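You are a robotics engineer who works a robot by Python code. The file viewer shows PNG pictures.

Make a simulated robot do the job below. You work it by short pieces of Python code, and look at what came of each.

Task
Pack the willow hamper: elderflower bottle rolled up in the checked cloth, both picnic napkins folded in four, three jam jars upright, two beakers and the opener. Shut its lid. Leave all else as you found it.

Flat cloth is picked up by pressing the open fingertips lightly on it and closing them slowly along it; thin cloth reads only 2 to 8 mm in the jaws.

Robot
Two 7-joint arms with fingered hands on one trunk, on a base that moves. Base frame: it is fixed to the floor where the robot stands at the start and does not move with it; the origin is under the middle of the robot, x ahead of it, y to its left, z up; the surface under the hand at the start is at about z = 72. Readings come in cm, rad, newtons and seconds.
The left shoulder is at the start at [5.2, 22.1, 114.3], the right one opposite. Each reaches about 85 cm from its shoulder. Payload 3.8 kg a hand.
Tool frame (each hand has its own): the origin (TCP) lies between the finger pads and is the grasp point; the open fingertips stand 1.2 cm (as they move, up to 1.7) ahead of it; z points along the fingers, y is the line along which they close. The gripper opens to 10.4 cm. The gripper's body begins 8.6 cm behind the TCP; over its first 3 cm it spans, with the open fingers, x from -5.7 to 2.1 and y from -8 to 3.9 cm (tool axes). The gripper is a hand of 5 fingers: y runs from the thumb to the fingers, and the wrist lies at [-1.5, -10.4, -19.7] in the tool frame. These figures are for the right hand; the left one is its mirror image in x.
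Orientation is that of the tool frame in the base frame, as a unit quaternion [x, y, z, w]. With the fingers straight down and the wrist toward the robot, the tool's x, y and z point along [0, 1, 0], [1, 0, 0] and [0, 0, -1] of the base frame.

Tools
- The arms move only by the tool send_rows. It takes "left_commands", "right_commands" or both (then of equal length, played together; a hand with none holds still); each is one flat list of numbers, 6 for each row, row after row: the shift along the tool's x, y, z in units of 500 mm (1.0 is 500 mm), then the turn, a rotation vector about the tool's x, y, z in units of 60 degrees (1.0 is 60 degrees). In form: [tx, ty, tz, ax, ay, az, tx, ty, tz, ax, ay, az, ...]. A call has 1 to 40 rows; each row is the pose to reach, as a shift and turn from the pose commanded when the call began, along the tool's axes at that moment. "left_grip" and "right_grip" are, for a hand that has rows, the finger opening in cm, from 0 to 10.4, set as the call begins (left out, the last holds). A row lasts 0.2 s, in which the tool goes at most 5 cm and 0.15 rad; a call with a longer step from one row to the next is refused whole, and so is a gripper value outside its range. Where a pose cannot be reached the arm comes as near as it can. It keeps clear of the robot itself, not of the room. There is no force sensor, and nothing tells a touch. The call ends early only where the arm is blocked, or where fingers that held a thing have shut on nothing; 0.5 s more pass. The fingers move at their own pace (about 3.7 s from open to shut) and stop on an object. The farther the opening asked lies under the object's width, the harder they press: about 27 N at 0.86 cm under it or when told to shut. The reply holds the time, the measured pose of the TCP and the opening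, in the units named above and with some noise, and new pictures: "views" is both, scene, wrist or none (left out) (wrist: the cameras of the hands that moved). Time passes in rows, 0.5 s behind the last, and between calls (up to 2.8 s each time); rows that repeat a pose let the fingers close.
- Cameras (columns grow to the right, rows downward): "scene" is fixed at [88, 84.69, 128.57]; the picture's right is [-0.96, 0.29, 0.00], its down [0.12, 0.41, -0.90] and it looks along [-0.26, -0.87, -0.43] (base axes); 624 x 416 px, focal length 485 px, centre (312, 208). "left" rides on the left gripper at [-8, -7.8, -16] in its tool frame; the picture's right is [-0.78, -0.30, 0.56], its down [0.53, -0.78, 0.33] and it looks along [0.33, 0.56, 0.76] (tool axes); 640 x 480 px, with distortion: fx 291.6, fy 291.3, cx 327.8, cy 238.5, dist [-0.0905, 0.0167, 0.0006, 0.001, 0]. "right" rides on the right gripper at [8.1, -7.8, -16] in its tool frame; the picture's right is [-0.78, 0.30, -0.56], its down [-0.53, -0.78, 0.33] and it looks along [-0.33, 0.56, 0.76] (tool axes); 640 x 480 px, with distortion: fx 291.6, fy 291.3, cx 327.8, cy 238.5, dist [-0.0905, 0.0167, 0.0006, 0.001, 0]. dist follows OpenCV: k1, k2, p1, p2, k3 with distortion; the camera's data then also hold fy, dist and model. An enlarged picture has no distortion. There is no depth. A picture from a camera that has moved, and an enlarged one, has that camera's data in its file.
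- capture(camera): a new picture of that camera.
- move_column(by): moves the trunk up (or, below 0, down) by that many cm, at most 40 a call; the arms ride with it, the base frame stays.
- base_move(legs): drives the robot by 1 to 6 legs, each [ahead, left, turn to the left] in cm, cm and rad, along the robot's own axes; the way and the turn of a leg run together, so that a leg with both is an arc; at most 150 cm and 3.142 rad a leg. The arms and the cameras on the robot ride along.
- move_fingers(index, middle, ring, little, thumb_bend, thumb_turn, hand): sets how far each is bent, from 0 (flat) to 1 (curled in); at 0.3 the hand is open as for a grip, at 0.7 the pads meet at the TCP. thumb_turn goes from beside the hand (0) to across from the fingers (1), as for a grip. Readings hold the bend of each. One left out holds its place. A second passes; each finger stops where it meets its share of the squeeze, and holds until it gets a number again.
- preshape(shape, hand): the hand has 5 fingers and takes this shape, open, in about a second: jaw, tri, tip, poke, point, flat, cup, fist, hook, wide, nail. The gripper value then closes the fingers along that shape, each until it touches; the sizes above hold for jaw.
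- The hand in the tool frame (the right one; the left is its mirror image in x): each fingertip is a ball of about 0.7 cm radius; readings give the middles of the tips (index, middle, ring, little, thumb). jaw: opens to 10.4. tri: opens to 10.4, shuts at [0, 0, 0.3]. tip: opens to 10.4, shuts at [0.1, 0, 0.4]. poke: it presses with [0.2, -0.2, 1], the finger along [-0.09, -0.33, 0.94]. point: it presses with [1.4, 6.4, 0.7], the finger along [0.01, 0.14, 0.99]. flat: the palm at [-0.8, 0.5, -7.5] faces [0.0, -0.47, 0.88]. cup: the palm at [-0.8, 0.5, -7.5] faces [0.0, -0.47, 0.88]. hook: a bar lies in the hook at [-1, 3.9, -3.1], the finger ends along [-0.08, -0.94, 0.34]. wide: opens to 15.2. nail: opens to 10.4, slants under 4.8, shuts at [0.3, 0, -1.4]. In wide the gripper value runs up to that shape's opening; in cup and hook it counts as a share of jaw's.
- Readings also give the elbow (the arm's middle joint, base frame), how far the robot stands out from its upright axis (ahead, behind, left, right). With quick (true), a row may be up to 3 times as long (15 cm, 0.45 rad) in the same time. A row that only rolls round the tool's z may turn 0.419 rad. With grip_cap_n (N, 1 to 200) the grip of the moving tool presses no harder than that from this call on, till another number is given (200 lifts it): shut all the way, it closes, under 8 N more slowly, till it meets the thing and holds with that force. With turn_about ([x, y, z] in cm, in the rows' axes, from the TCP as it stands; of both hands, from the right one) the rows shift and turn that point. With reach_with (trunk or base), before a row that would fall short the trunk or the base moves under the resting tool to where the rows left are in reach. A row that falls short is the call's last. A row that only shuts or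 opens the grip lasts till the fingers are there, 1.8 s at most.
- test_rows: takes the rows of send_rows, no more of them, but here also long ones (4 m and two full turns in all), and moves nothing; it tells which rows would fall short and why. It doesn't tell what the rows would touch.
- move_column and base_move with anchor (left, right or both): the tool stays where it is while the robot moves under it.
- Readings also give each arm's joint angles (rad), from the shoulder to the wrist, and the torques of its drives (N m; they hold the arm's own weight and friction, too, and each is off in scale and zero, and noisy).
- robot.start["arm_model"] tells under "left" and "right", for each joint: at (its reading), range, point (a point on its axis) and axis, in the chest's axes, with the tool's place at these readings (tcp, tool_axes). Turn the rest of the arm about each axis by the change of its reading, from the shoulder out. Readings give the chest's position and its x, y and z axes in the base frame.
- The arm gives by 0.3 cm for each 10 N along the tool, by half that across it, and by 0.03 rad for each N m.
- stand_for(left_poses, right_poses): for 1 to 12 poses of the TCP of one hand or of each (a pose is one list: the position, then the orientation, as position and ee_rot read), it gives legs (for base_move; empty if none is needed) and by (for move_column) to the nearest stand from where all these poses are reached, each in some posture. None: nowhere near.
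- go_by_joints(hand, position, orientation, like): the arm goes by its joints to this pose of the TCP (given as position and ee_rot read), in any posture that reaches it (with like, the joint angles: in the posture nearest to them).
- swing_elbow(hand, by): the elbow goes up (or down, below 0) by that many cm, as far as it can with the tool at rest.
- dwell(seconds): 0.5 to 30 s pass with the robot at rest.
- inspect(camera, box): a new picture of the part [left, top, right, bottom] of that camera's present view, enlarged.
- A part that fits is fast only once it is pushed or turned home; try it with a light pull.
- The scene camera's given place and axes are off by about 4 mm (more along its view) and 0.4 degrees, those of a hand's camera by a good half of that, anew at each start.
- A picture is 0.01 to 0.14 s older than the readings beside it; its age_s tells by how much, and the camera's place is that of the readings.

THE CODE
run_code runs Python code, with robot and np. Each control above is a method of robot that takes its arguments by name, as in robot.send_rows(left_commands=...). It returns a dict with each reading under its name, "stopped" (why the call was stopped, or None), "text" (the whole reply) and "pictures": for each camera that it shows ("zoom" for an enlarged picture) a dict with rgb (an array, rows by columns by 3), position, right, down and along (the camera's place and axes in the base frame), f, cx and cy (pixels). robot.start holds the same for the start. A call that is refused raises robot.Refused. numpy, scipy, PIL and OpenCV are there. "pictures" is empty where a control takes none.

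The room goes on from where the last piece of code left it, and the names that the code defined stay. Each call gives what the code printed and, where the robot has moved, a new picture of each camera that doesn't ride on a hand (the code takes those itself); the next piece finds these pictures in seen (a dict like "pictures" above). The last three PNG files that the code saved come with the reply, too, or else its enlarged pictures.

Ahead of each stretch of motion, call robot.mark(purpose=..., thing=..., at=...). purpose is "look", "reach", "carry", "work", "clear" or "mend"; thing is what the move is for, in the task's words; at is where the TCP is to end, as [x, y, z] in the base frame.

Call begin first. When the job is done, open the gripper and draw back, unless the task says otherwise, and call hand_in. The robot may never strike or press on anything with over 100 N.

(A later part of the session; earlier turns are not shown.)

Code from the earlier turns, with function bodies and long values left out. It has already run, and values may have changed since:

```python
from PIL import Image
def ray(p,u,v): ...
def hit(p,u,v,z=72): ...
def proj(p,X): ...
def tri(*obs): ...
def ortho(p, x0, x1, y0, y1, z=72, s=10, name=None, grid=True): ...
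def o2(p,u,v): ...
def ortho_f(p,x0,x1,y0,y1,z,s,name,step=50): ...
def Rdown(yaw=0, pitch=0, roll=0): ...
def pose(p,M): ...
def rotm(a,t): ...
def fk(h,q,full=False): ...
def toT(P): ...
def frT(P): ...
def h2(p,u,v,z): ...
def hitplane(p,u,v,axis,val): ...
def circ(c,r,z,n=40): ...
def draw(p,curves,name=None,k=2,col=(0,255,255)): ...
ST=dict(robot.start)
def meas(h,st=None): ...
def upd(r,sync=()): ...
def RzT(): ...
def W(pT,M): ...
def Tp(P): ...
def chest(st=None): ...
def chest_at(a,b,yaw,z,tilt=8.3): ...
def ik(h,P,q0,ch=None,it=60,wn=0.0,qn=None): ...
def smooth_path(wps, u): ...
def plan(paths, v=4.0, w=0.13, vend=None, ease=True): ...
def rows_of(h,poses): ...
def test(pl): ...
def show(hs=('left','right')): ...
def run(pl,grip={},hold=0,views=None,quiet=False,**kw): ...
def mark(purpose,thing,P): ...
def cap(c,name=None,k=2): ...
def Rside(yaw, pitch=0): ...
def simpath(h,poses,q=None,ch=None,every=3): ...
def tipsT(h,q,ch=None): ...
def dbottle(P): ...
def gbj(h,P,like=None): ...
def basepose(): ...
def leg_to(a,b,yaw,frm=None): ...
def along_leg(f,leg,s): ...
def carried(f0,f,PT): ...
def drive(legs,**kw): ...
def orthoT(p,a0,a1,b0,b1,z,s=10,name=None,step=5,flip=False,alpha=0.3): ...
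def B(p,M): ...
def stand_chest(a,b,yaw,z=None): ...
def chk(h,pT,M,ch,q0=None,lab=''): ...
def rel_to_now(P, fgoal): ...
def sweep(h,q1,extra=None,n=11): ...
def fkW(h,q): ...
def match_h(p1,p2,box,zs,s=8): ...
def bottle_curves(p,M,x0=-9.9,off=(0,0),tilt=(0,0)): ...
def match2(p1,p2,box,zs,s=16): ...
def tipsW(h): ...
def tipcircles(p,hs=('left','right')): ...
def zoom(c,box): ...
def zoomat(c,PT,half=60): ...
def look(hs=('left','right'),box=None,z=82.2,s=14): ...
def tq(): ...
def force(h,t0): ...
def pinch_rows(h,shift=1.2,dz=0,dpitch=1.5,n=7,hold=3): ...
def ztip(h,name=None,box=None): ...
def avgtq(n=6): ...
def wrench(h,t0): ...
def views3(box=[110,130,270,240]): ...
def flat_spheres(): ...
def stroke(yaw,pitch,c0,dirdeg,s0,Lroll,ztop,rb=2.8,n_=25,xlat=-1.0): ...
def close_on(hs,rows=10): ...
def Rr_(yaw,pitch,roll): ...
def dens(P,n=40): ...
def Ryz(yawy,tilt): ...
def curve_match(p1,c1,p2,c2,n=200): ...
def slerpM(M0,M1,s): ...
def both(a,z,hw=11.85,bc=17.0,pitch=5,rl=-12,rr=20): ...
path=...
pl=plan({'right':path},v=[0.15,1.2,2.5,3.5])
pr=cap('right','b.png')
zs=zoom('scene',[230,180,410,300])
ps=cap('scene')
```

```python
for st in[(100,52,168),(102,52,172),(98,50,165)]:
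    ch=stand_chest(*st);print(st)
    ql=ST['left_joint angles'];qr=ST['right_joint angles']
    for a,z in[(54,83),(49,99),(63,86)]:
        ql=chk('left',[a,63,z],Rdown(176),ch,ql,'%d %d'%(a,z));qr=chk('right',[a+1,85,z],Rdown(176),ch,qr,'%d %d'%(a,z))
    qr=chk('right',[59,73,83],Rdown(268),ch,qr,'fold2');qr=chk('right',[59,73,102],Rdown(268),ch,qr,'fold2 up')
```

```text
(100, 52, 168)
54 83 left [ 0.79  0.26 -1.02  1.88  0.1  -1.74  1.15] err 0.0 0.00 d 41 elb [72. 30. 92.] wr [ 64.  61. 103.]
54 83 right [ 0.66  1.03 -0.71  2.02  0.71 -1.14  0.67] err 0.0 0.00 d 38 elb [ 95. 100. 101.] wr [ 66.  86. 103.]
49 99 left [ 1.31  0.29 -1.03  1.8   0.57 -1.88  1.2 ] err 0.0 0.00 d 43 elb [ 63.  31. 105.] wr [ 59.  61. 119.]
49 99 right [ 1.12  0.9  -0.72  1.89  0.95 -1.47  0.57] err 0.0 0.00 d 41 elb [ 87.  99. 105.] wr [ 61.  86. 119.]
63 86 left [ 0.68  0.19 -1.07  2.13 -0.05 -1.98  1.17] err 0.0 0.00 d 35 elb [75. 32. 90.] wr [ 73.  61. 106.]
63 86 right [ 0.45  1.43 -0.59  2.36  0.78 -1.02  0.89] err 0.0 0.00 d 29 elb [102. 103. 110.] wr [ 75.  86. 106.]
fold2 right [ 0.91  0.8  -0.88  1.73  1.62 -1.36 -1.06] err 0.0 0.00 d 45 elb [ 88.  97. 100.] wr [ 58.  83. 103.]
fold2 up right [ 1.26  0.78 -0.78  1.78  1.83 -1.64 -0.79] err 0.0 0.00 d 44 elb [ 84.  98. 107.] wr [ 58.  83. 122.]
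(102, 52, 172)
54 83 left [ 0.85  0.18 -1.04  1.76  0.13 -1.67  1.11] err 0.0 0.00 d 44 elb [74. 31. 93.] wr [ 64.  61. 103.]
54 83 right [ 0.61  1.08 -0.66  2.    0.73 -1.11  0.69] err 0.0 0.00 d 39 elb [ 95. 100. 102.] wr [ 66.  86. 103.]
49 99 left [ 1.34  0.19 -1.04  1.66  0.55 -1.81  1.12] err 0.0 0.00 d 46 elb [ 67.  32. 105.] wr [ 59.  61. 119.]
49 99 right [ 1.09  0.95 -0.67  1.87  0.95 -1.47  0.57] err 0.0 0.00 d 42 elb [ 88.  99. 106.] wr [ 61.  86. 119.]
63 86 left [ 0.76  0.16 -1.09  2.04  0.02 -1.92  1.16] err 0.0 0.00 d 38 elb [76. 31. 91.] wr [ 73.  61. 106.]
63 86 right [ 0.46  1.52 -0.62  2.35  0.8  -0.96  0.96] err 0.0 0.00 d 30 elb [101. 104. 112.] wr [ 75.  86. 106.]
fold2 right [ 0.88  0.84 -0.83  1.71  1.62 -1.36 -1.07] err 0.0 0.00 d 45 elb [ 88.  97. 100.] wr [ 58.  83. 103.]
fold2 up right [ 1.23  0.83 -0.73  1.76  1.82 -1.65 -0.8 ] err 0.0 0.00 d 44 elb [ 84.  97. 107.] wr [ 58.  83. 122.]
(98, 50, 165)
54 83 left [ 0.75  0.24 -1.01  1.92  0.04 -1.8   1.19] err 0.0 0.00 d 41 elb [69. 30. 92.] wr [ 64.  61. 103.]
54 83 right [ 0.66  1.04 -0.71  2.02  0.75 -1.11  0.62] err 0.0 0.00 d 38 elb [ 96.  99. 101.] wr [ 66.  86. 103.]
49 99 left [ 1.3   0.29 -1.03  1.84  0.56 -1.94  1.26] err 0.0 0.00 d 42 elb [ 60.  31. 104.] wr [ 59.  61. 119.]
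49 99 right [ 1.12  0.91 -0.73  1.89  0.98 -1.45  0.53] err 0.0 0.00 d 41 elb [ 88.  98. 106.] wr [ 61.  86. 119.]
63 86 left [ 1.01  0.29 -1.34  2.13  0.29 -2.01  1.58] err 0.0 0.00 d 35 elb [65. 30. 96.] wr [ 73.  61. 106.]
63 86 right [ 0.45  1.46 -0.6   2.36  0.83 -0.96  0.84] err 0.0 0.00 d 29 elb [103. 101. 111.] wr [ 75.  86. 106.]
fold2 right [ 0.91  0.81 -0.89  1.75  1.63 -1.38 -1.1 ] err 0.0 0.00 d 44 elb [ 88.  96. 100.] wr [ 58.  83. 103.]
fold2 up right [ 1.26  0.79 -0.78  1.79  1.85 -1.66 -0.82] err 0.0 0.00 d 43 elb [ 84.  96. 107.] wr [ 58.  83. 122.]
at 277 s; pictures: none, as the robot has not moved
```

```python
fg=np.array([103,54,np.radians(174)])
GL=([54,63,103],Rdown(176));GR=([55,85.5,103],Rdown(176))
PLn=rel_to_now(GL,fg);PRn=rel_to_now(GR,fg);print(Tp(PLn)[0],Tp(PRn)[0])
pl=plan({'left':[PLn],'right':[PRn]},v=4,w=0.14)
ql=simpath('left',pl['left']);qr=simpath('right',pl['right'])
ch=stand_chest(103,54,174)
for a,z in[(54,83),(49,99),(63,86)]:
    ql=simpath('left',[W([a,63,z],Rdown(176))],ql,ch);qr=simpath('right',[W([a+1,85,z],Rdown(176))],qr,ch)
```

```text
[ 49.31  18.11 103.  ] [ 36.86  36.88 103.  ]
0 [ 1.7   1.31 -1.4   2.22  1.08 -1.01  0.79] 0.0 0.00 elb [105.78 -10.8  114.95] wr [ 74.68  -1.02 119.51]
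3 [ 1.75  0.93 -1.41  2.16  0.99 -1.35  1.14] 0.0 0.00 elb [ 94.67 -10.47 115.8 ] wr [ 68.43   8.75 120.94]
6 [ 1.8   0.51 -1.43  1.94  1.03 -1.59  1.38] 0.0 0.00 elb [ 83.65  -5.35 117.27] wr [ 61.65  18.63 122.26]
8 [ 1.81  0.35 -1.44  1.81  1.05 -1.65  1.44] 0.0 0.00 elb [ 80.19  -2.28 117.75] wr [ 58.96  22.38 122.73]
0 [ 1.65  1.07 -1.23  1.21  1.89 -1.37 -0.78] 0.0 0.00 elb [ 52.43  69.14 114.58] wr [ 25.3   52.35 122.72]
3 [ 1.66  1.24 -1.28  1.65  1.67 -1.18 -0.16] 0.0 0.00 elb [ 55.03  73.52 114.79] wr [ 33.67  49.73 122.72]
6 [ 1.7   1.29 -1.32  1.97  1.35 -1.23  0.53] 0.0 0.00 elb [ 55.8   74.54 115.2 ] wr [ 41.94  45.63 122.72]
8 [ 1.72  1.27 -1.33  2.06  1.24 -1.32  0.78] 0.0 0.00 elb [ 55.42  74.04 115.34] wr [ 44.91  43.71 122.72]
0 [ 1.53  0.34 -1.72  1.76  0.7  -1.39  1.61] 0.0 0.00 elb [ 67.55  28.59 108.9 ] wr [ 64.31  60.77 102.73]
0 [ 1.39  1.23 -1.57  2.01  0.79 -0.93  1.01] 0.0 0.00 elb [ 91.72 104.12 110.63] wr [ 65.53  85.78 102.72]
0 [ 1.77  0.33 -1.52  1.65  1.   -1.5   1.36] 0.0 0.00 elb [ 67.01  28.85 116.3 ] wr [ 59.31  60.77 118.72]
0 [ 1.68  1.13 -1.4   1.88  1.16 -1.22  0.77] 0.0 0.00 elb [ 88.25 103.03 114.44] wr [ 60.53  85.77 118.72]
0 [ 1.58  0.33 -1.73  2.05  0.73 -1.59  1.81] 0.0 0.00 elb [ 67.28  28.74 110.35] wr [ 73.31  60.77 105.73]
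0 [ 1.41  1.52 -1.58  2.36  0.76 -0.97  1.06] 0.0 0.00 elb [ 99.61 105.76 113.22] wr [ 74.53  85.78 105.72]
at 277 s; pictures: none, as the robot has not moved
```

```python
r=robot.test_rows(**{h+'_commands':rows_of(h,pl[h]) for h in pl});print(r['text'][:400])
if 'every row is in reach' in r['text']:
    mark('reach','green napkin',frT([55,85.5,103]))
    run(pl,grip={'left':6.5,'right':6.5})
    drive([leg_to(103,54,174)]);show()
    pl_=cap('left','a.png');pr=cap('right','b.png')
    a=orthoT(pl_,32,76,50,94,82.1,s=14,flip=True,alpha=0.2);b=orthoT(pr,32,76,50,94,82.1,s=14,flip=True,alpha=0.2)
    Image.fromarray(np.hstack([a,b])).save('c.png')
```

```text
every row is in reach
left fingertips at the last pose, as now bent (base frame): [[85.5, -20.8, 102.7], [86.0, -22.4, 102.7], [86.6, -23.9, 103.1], [86.9, -25.4, 104.3], [91.4, -19.4, 102.7]]
right fingertips at the last pose, as now bent (base frame): [[78.4, -0.7, 102.6], [77.9, 0.9, 102.6], [77.3, 2.4, 103.0], [76.6, 3.8, 104.2], [82.9, 1.5, 102.7]]
left T [ 49.47  18.13 103.  ] err [0.16 0.02 0.  ] 0.004 grip 6.47 bend [0.45, 0.45, 0.45, 0.45, 0.46, 0.99] q [ 1.8   0.35 -1.43  1.82  1.05 -1.66  1.44] elb [ 80.27  -2.32 117.5 ]
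right T [ 37.03  36.85 103.09] err [ 0.17 -0.02  0.09] 0.004 grip 6.5 bend [0.45, 0.45, 0.45, 0.45, 0.45, 1.0] q [ 1.74  1.27 -1.34  2.06  1.24 -1.32  0.79] elb [ 55.45  74.11 115.52]
base [102.8   54.26] 173.8 None [58.0, 39.0, 35.0, 56.0] grips 6.47 6.5
left T [ 54.3   63.34 103.05] err [0. 0. 0.] 0.000 grip 6.47 bend [0.45, 0.45, 0.45, 0.45, 0.46, 0.99] q [ 1.8   0.36 -1.43  1.82  1.05 -1.66  1.44] elb [ 66.86  28.5  117.51]
right T [ 55.42  85.81 103.05] err [0. 0. 0.] 0.000 grip 6.5 bend [0.45, 0.45, 0.45, 0.45, 0.45, 1.0] q [ 1.73  1.27 -1.34  2.06  1.25 -1.31  0.79] elb [ 92.34 104.76 115.39]
at 281 s; pictures: scene, a.png, b.png, c.png
```

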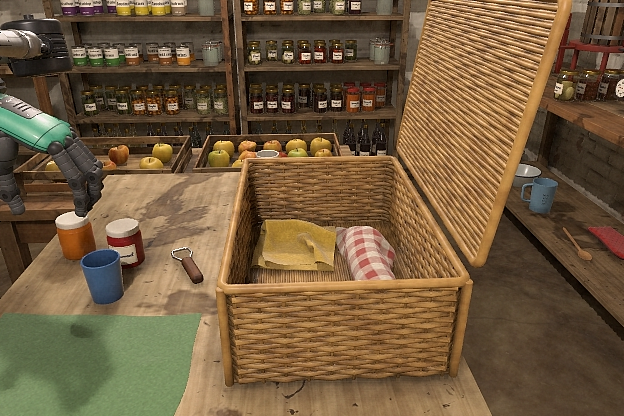

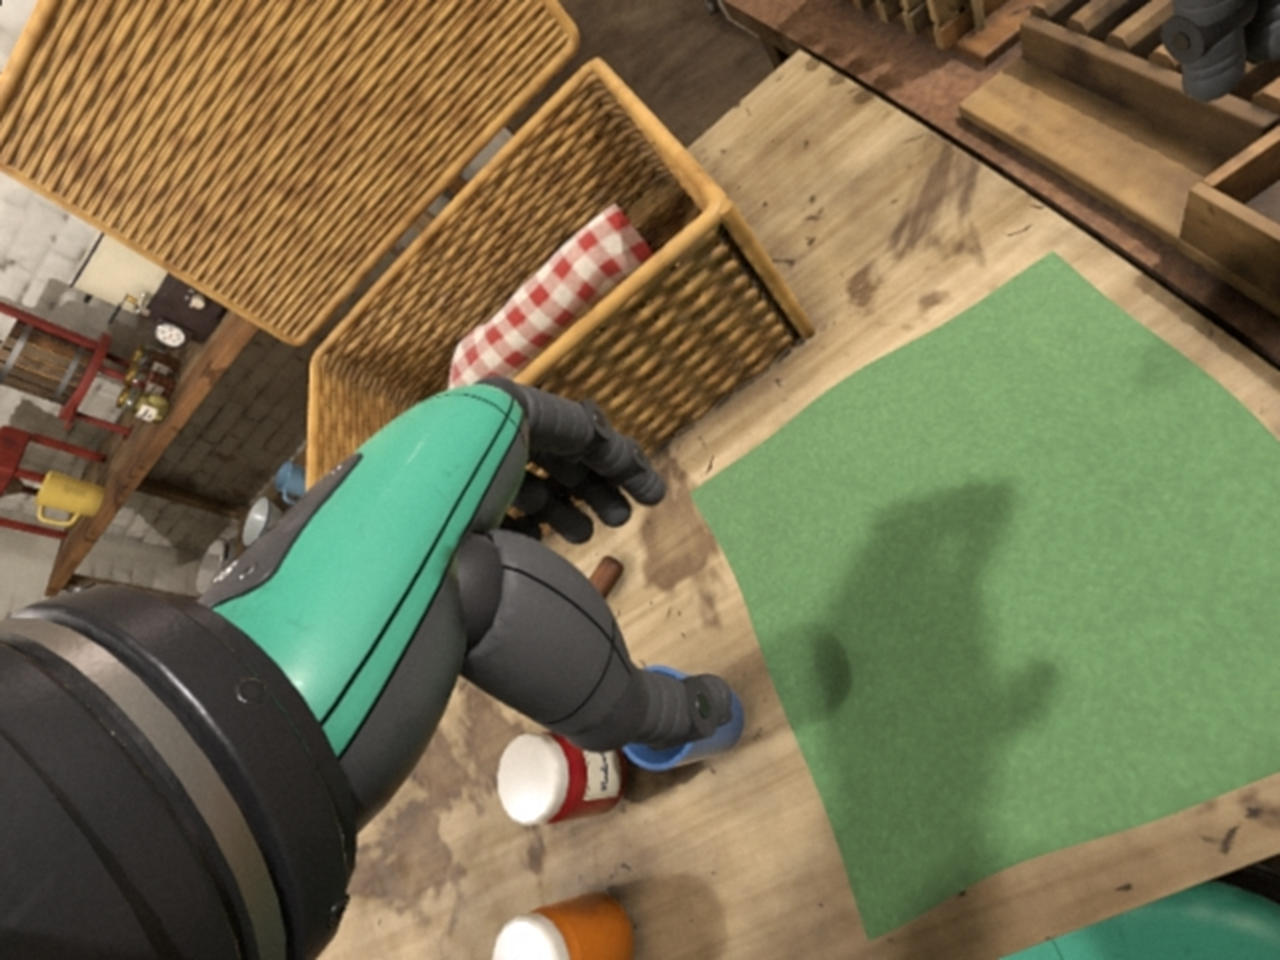

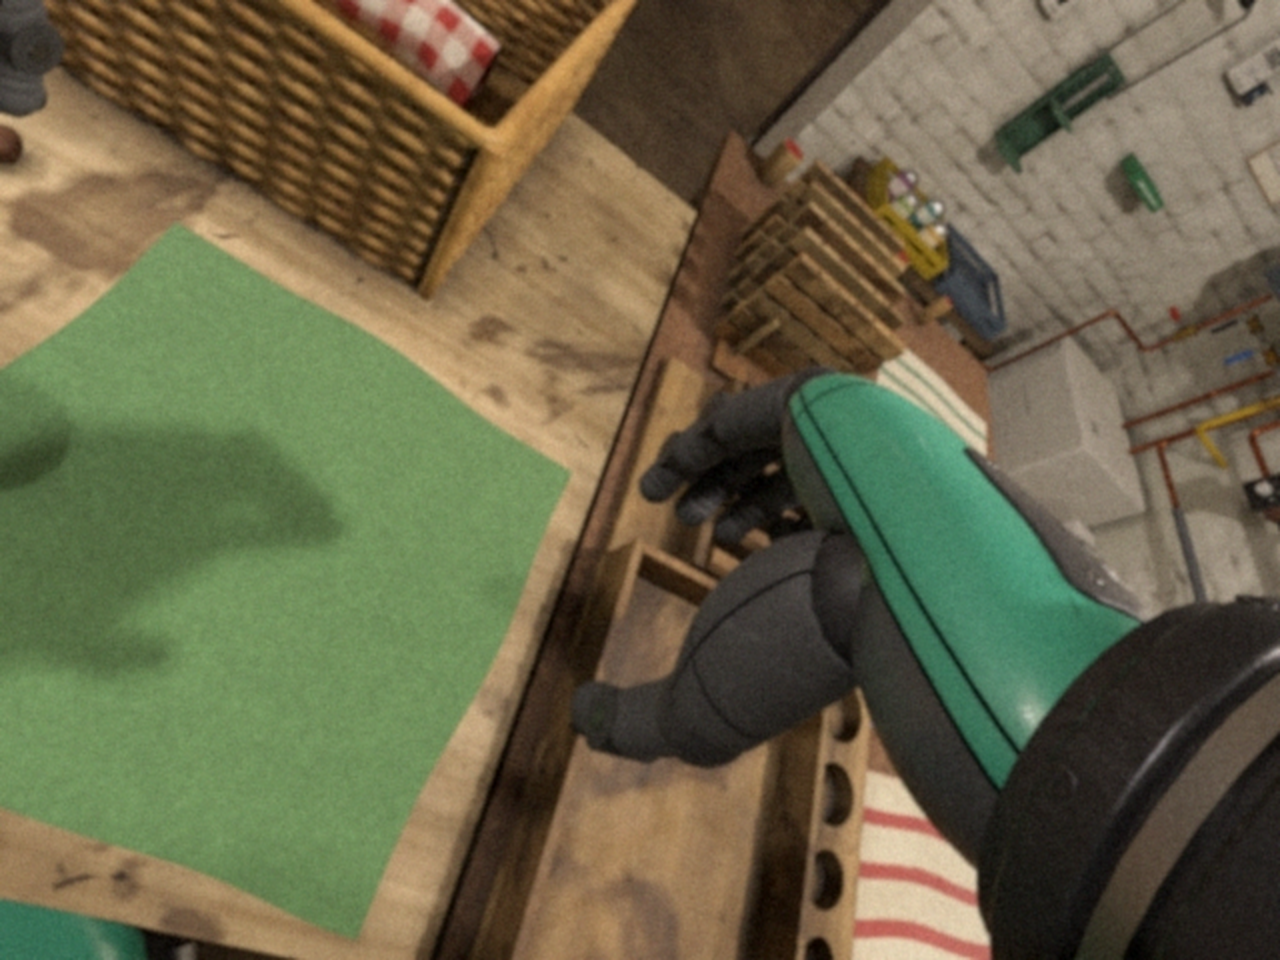

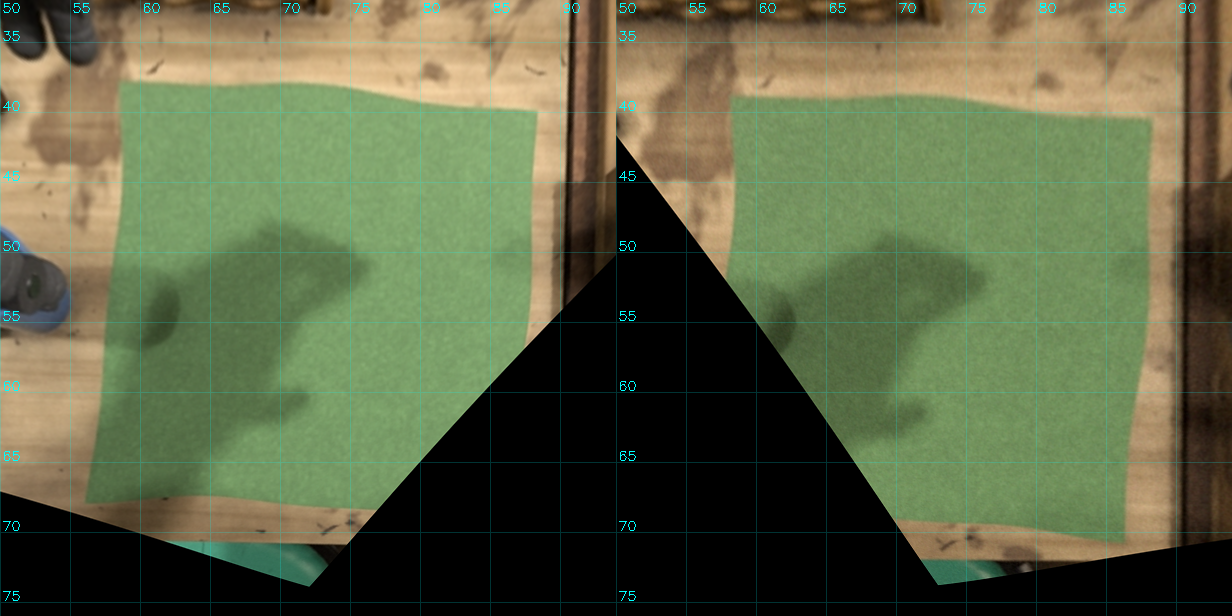

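```python
Mg=Rdown(176)
gl=np.array([52.8,62.7]);gr=np.array([55.4,85.1])
mark('reach','green napkin',frT([*gr,82.8]))
pl=plan({'left':[W([*gl,90],Mg),W([*gl,84.9],Mg)],'right':[W([*gr,90],Mg),W([*gr,84.4],Mg)]},v=[4,2.2])
run(pl);t0=tq()
run({'left':[W([*gl,z],Mg) for z in(84.2,83.7,83.35,83.35)],'right':[W([*gr,z],Mg) for z in(83.7,83.15,82.8,82.8)]})
for h in('left','right'): print(h,force(h,t0),toT(tipsW(h))[:,2])
look()
```

```text
left T [52.73 62.62 84.84] err [-0.07 -0.08 -0.06] 0.003 grip 6.5 bend [0.45, 0.45, 0.45, 0.45, 0.46, 0.99] q [ 1.54  0.37 -1.68  1.77  0.73 -1.39  1.56] elb [ 67.3   27.99 109.6 ]
right T [55.33 85.07 84.42] err [-0.07 -0.03  0.02] 0.006 grip 6.5 bend [0.45, 0.45, 0.45, 0.45, 0.45, 1.0] q [ 1.41  1.25 -1.55  2.05  0.81 -0.97  1.01] elb [ 91.99 104.49 111.11]
left T [52.82 62.6  83.55] err [ 0.02 -0.1   0.2 ] 0.003 grip 6.5 bend [0.45, 0.45, 0.45, 0.45, 0.46, 0.99] q [ 1.52  0.36 -1.69  1.75  0.7  -1.38  1.57] elb [ 67.35  28.19 108.79]
right T [55.26 85.04 83.31] err [-0.14 -0.06  0.51] 0.011 grip 6.47 bend [0.45, 0.45, 0.45, 0.45, 0.45, 1.0] q [ 1.39  1.23 -1.56  2.03  0.78 -0.95  1.03] elb [ 91.8  104.33 110.7 ]
left [-0.81 -0.23  1.17] [83.18 83.15 83.56 84.72 83.26]
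right [0.53 1.34 9.  ] [83.01 83.   83.36 84.59 82.96]
at 285 s; pictures: scene, a.png, b.png
```

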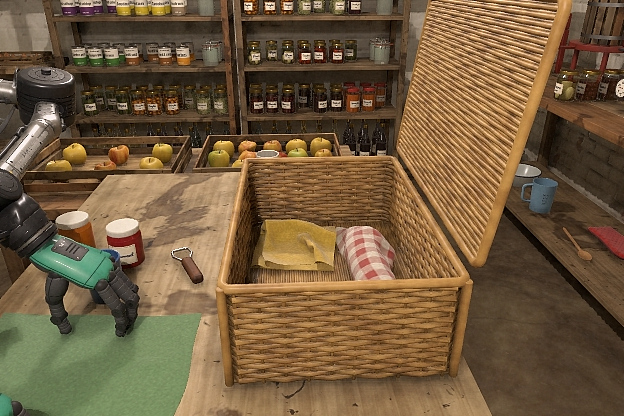

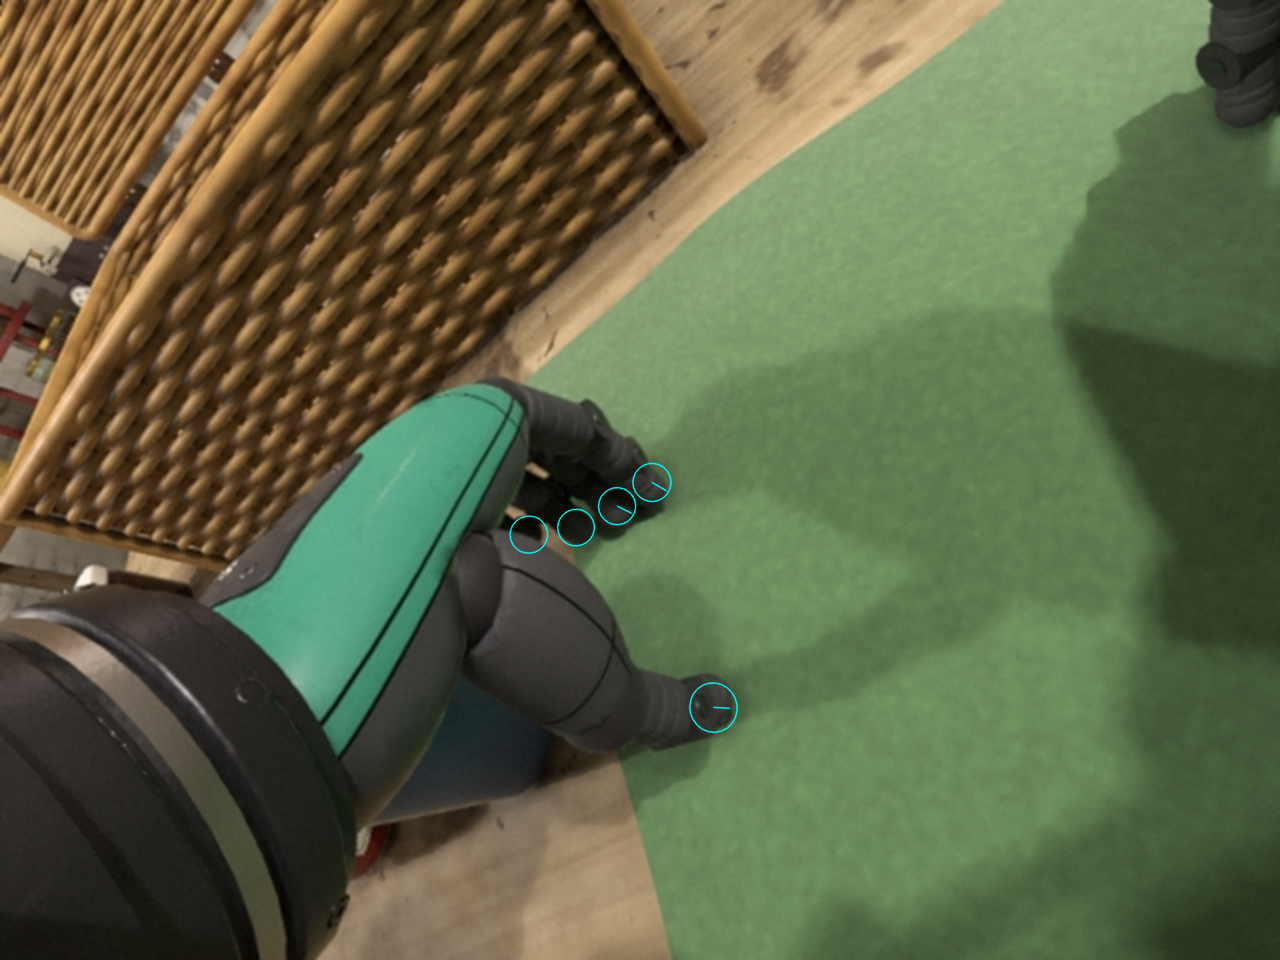

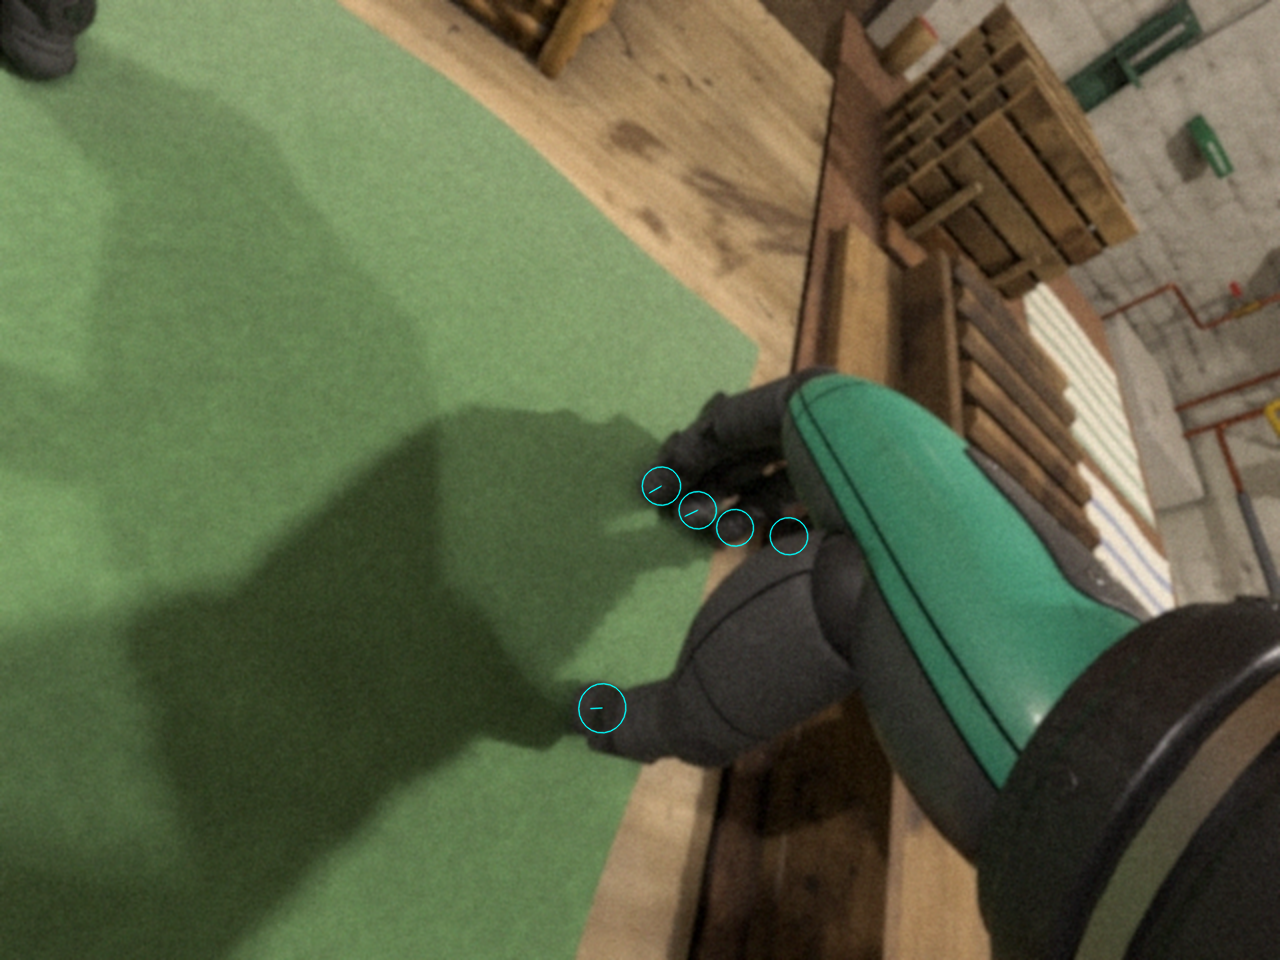

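```python
run({'left':[W([*gl,83.05],Mg)]*2,'right':[W([*gr,82.88],Mg)]*2})
F={h:force(h,t0) for h in('left','right')}
for h in('left','right'): print(h,F[h],toT(tipsW(h))[:,2])
if F['left'][2]>3.5:
    close_on(['left','right'],rows=10)
pl_=cap('left','a.png');pr=cap('right','b.png')
```

```text
left T [52.8  62.58 83.5 ] err [ 0.   -0.12  0.45] 0.012 grip 6.53 bend [0.45, 0.45, 0.45, 0.45, 0.45, 0.99] q [ 1.52  0.36 -1.7   1.76  0.69 -1.38  1.58] elb [ 67.35  28.08 108.79]
right T [55.29 85.1  83.36] err [-0.11 -0.    0.48] 0.011 grip 6.73 bend [0.45, 0.45, 0.45, 0.45, 0.44, 0.99] q [ 1.39  1.23 -1.56  2.03  0.78 -0.95  1.03] elb [ 91.8  104.33 110.7 ]
left [-2.39  1.07  5.46] [83.12 83.13 83.54 84.7  83.18]
right [1.01 1.49 9.25] [83.06 82.96 83.41 84.64 83.02]
left gap 1.35 1.36 [[-0.69, 0.44, 0.42], [0.68, 0.45, 0.38], [2.8, 0.03, -0.04], [4.16, 0.23, -1.23], [-0.07, -0.91, 0.39]]
right gap 0.85 0.94 [[0.74, -0.16, 0.37], [-1.19, -0.07, 0.44], [-2.67, 0.07, 0.05], [-4.32, 0.1, -1.28], [-0.11, -1.01, 0.27]]
left T [52.83 62.59 83.58] err [ 0.03 -0.11  0.53] 0.007 grip 0.0 bend [0.68, 0.71, 0.72, 0.72, 0.7, 1.0] q [ 1.52  0.36 -1.69  1.75  0.7  -1.38  1.57] elb [ 67.35  28.08 108.79]
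right T [55.34 84.91 83.39] err [-0.06 -0.19  0.51] 0.006 grip 0.0 bend [0.71, 0.72, 0.72, 0.72, 0.69, 1.0] q [ 1.39  1.23 -1.56  2.03  0.78 -0.95  1.03] elb [ 91.8  104.33 110.7 ]
at 291 s; pictures: scene, a.png, b.png
```

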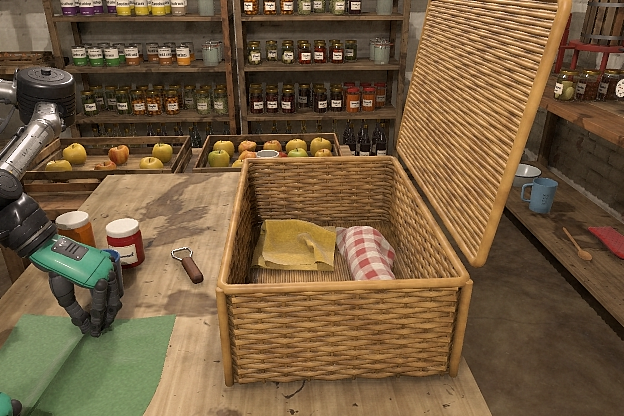

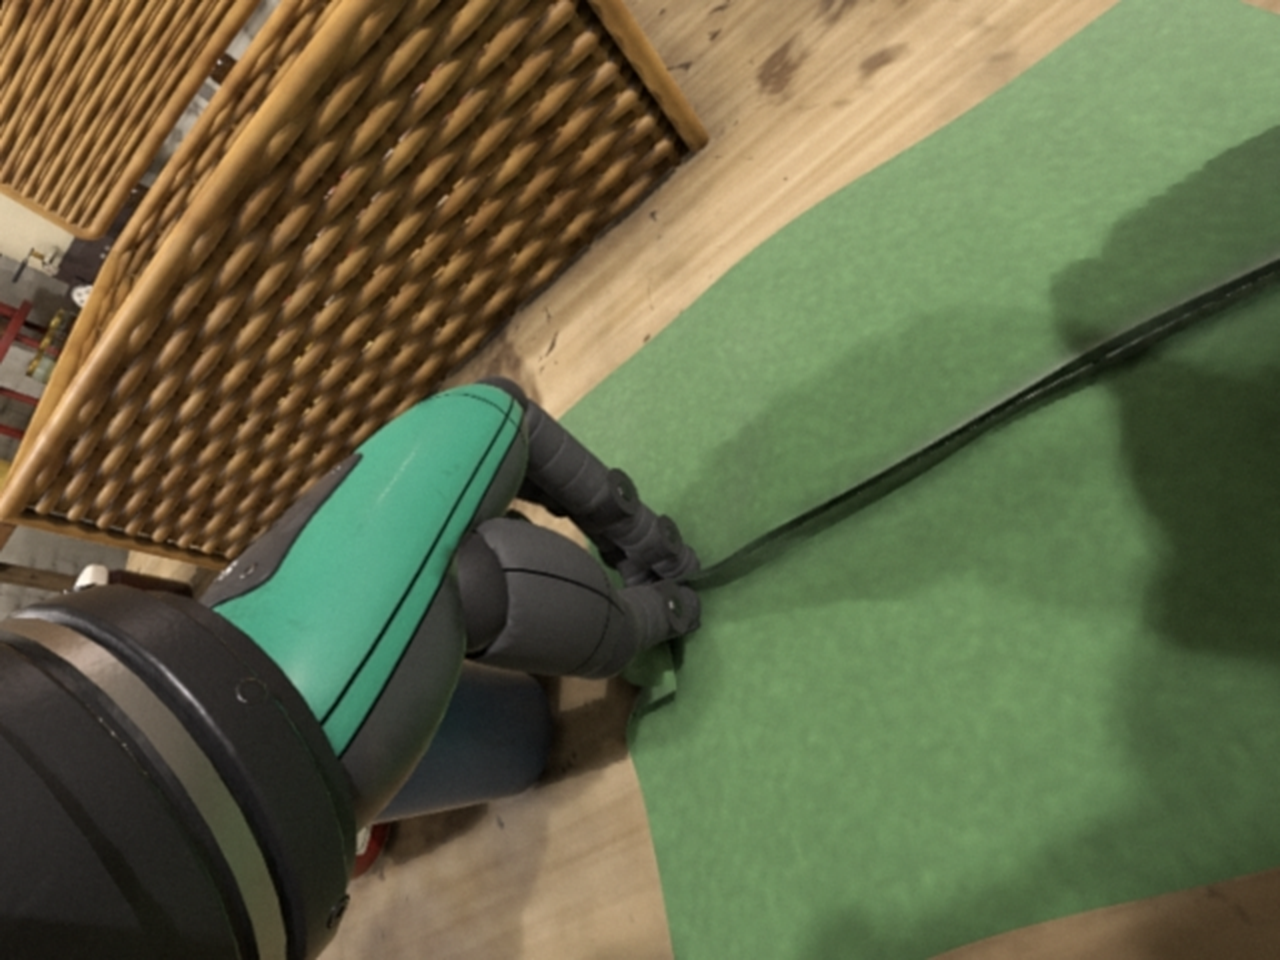

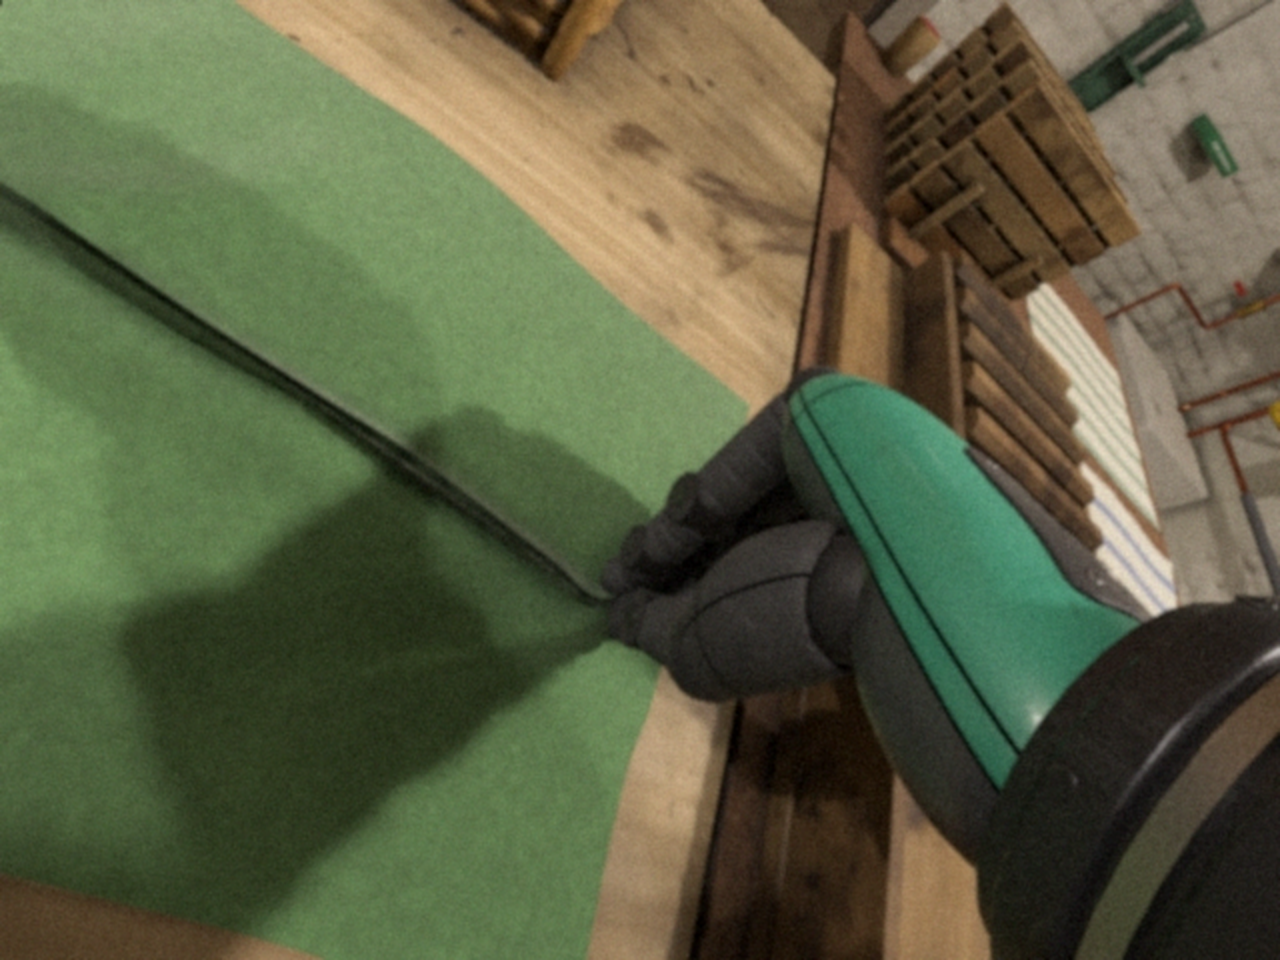

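```python
z1=zoom('left',[280,240,420,380]);z2=zoom('right',[240,240,380,350])
Image.fromarray(np.hstack([z1['rgb'],z2['rgb']])).save('a.png')
zs=zoom('scene',[0,280,150,380]);draw(zs,[],'b.png',k=2)
a=orthoT(pl_,36,74,50,94,82.3,s=14,flip=True,alpha=0.2);b=orthoT(pr,36,74,50,94,82.3,s=14,flip=True,alpha=0.2)
Image.fromarray(np.hstack([a,b])).save('c.png')
```

```text
at 291 s; pictures: a.png, b.png, c.png
```

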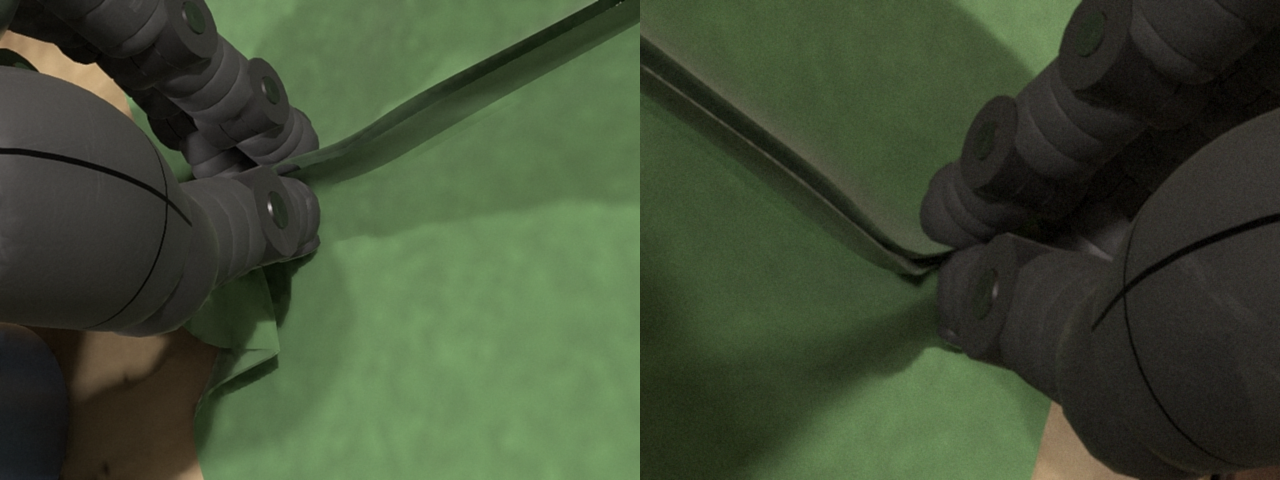

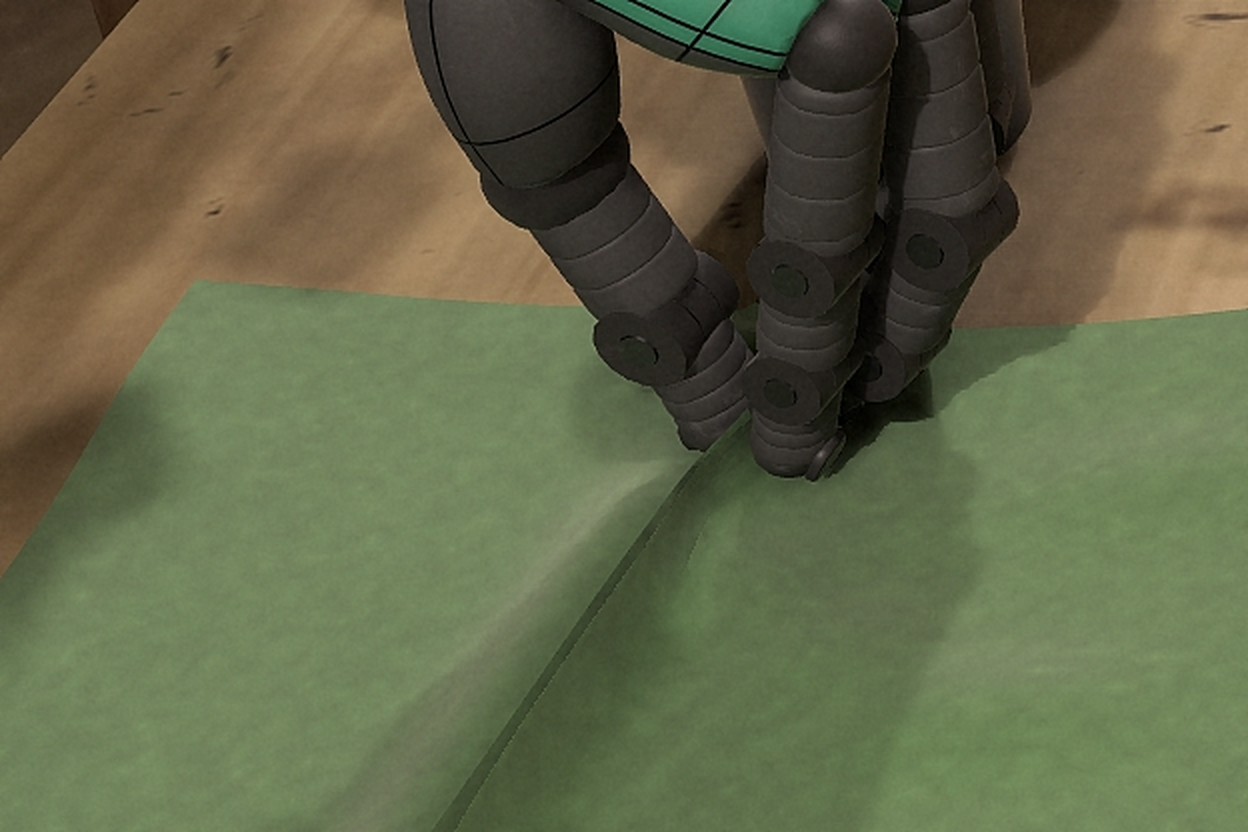

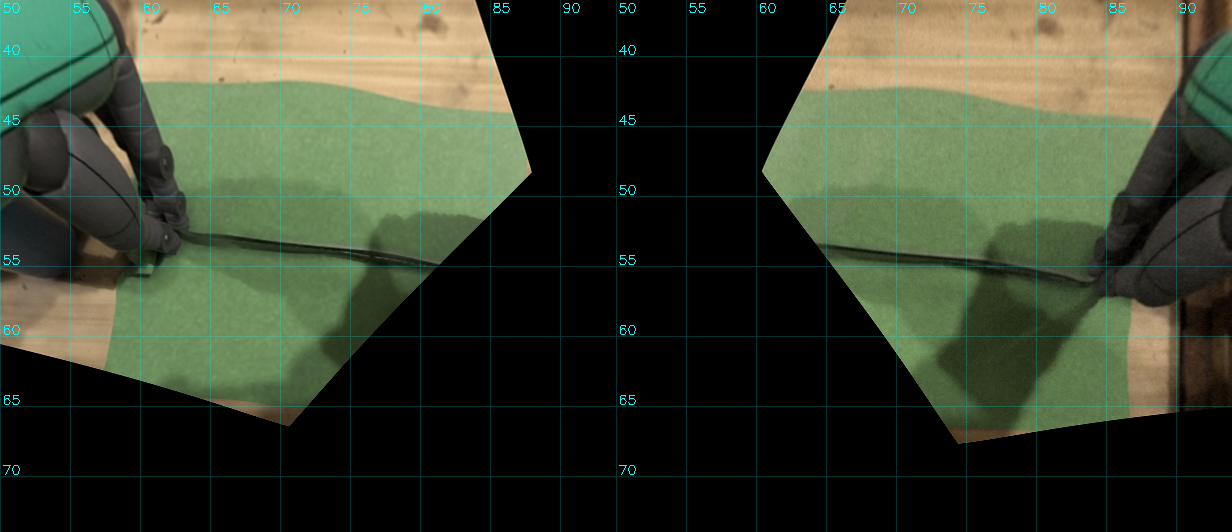

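```python
u=np.array([np.cos(np.radians(-5.5)),np.sin(np.radians(-5.5))])   # toward the robot, square to the ridge
def gb(s,z,db=0,pitch=0):
    return W([*(gl+u*s+[0,db]),z+0.25],Rdown(176,pitch)),W([*(gr+u*s+[0,db]),z],Rdown(176,pitch))
wp=[gb(0,86),gb(-1.5,92,0.2),gb(-4,97,0.5)]
mark('work','green napkin',wp[-1][1][0])
run(plan({'left':[x[0] for x in wp],'right':[x[1] for x in wp]},v=[1.2,2.2,2.2]))
for h in('left','right'):
    t=np.array(ST[h+'_fingertips']);print(h,(t[0,1]-t[4,1]).round(2))
pl_=cap('left','a.png');pr=cap('right','b.png')
zs=zoom('scene',[0,200,240,416]);draw(zs,[],'c.png',k=2)
```

```text
left T [48.73 63.49 97.31] err [-0.09 -0.1   0.06] 0.004 grip 0.0 bend [0.68, 0.7, 0.72, 0.72, 0.7, 1.0] q [ 1.72  0.33 -1.5   1.65  0.95 -1.5   1.36] elb [ 66.61  29.25 114.79]
right T [51.37 85.82 97.01] err [-0.05 -0.16  0.01] 0.006 grip 0.0 bend [0.71, 0.72, 0.72, 0.72, 0.69, 1.0] q [ 1.64  1.18 -1.42  1.94  1.13 -1.19  0.79] elb [ 89.65 103.85 113.9 ]
left 1.35
right 0.85
at 295 s; pictures: scene, a.png, b.png, c.png
```

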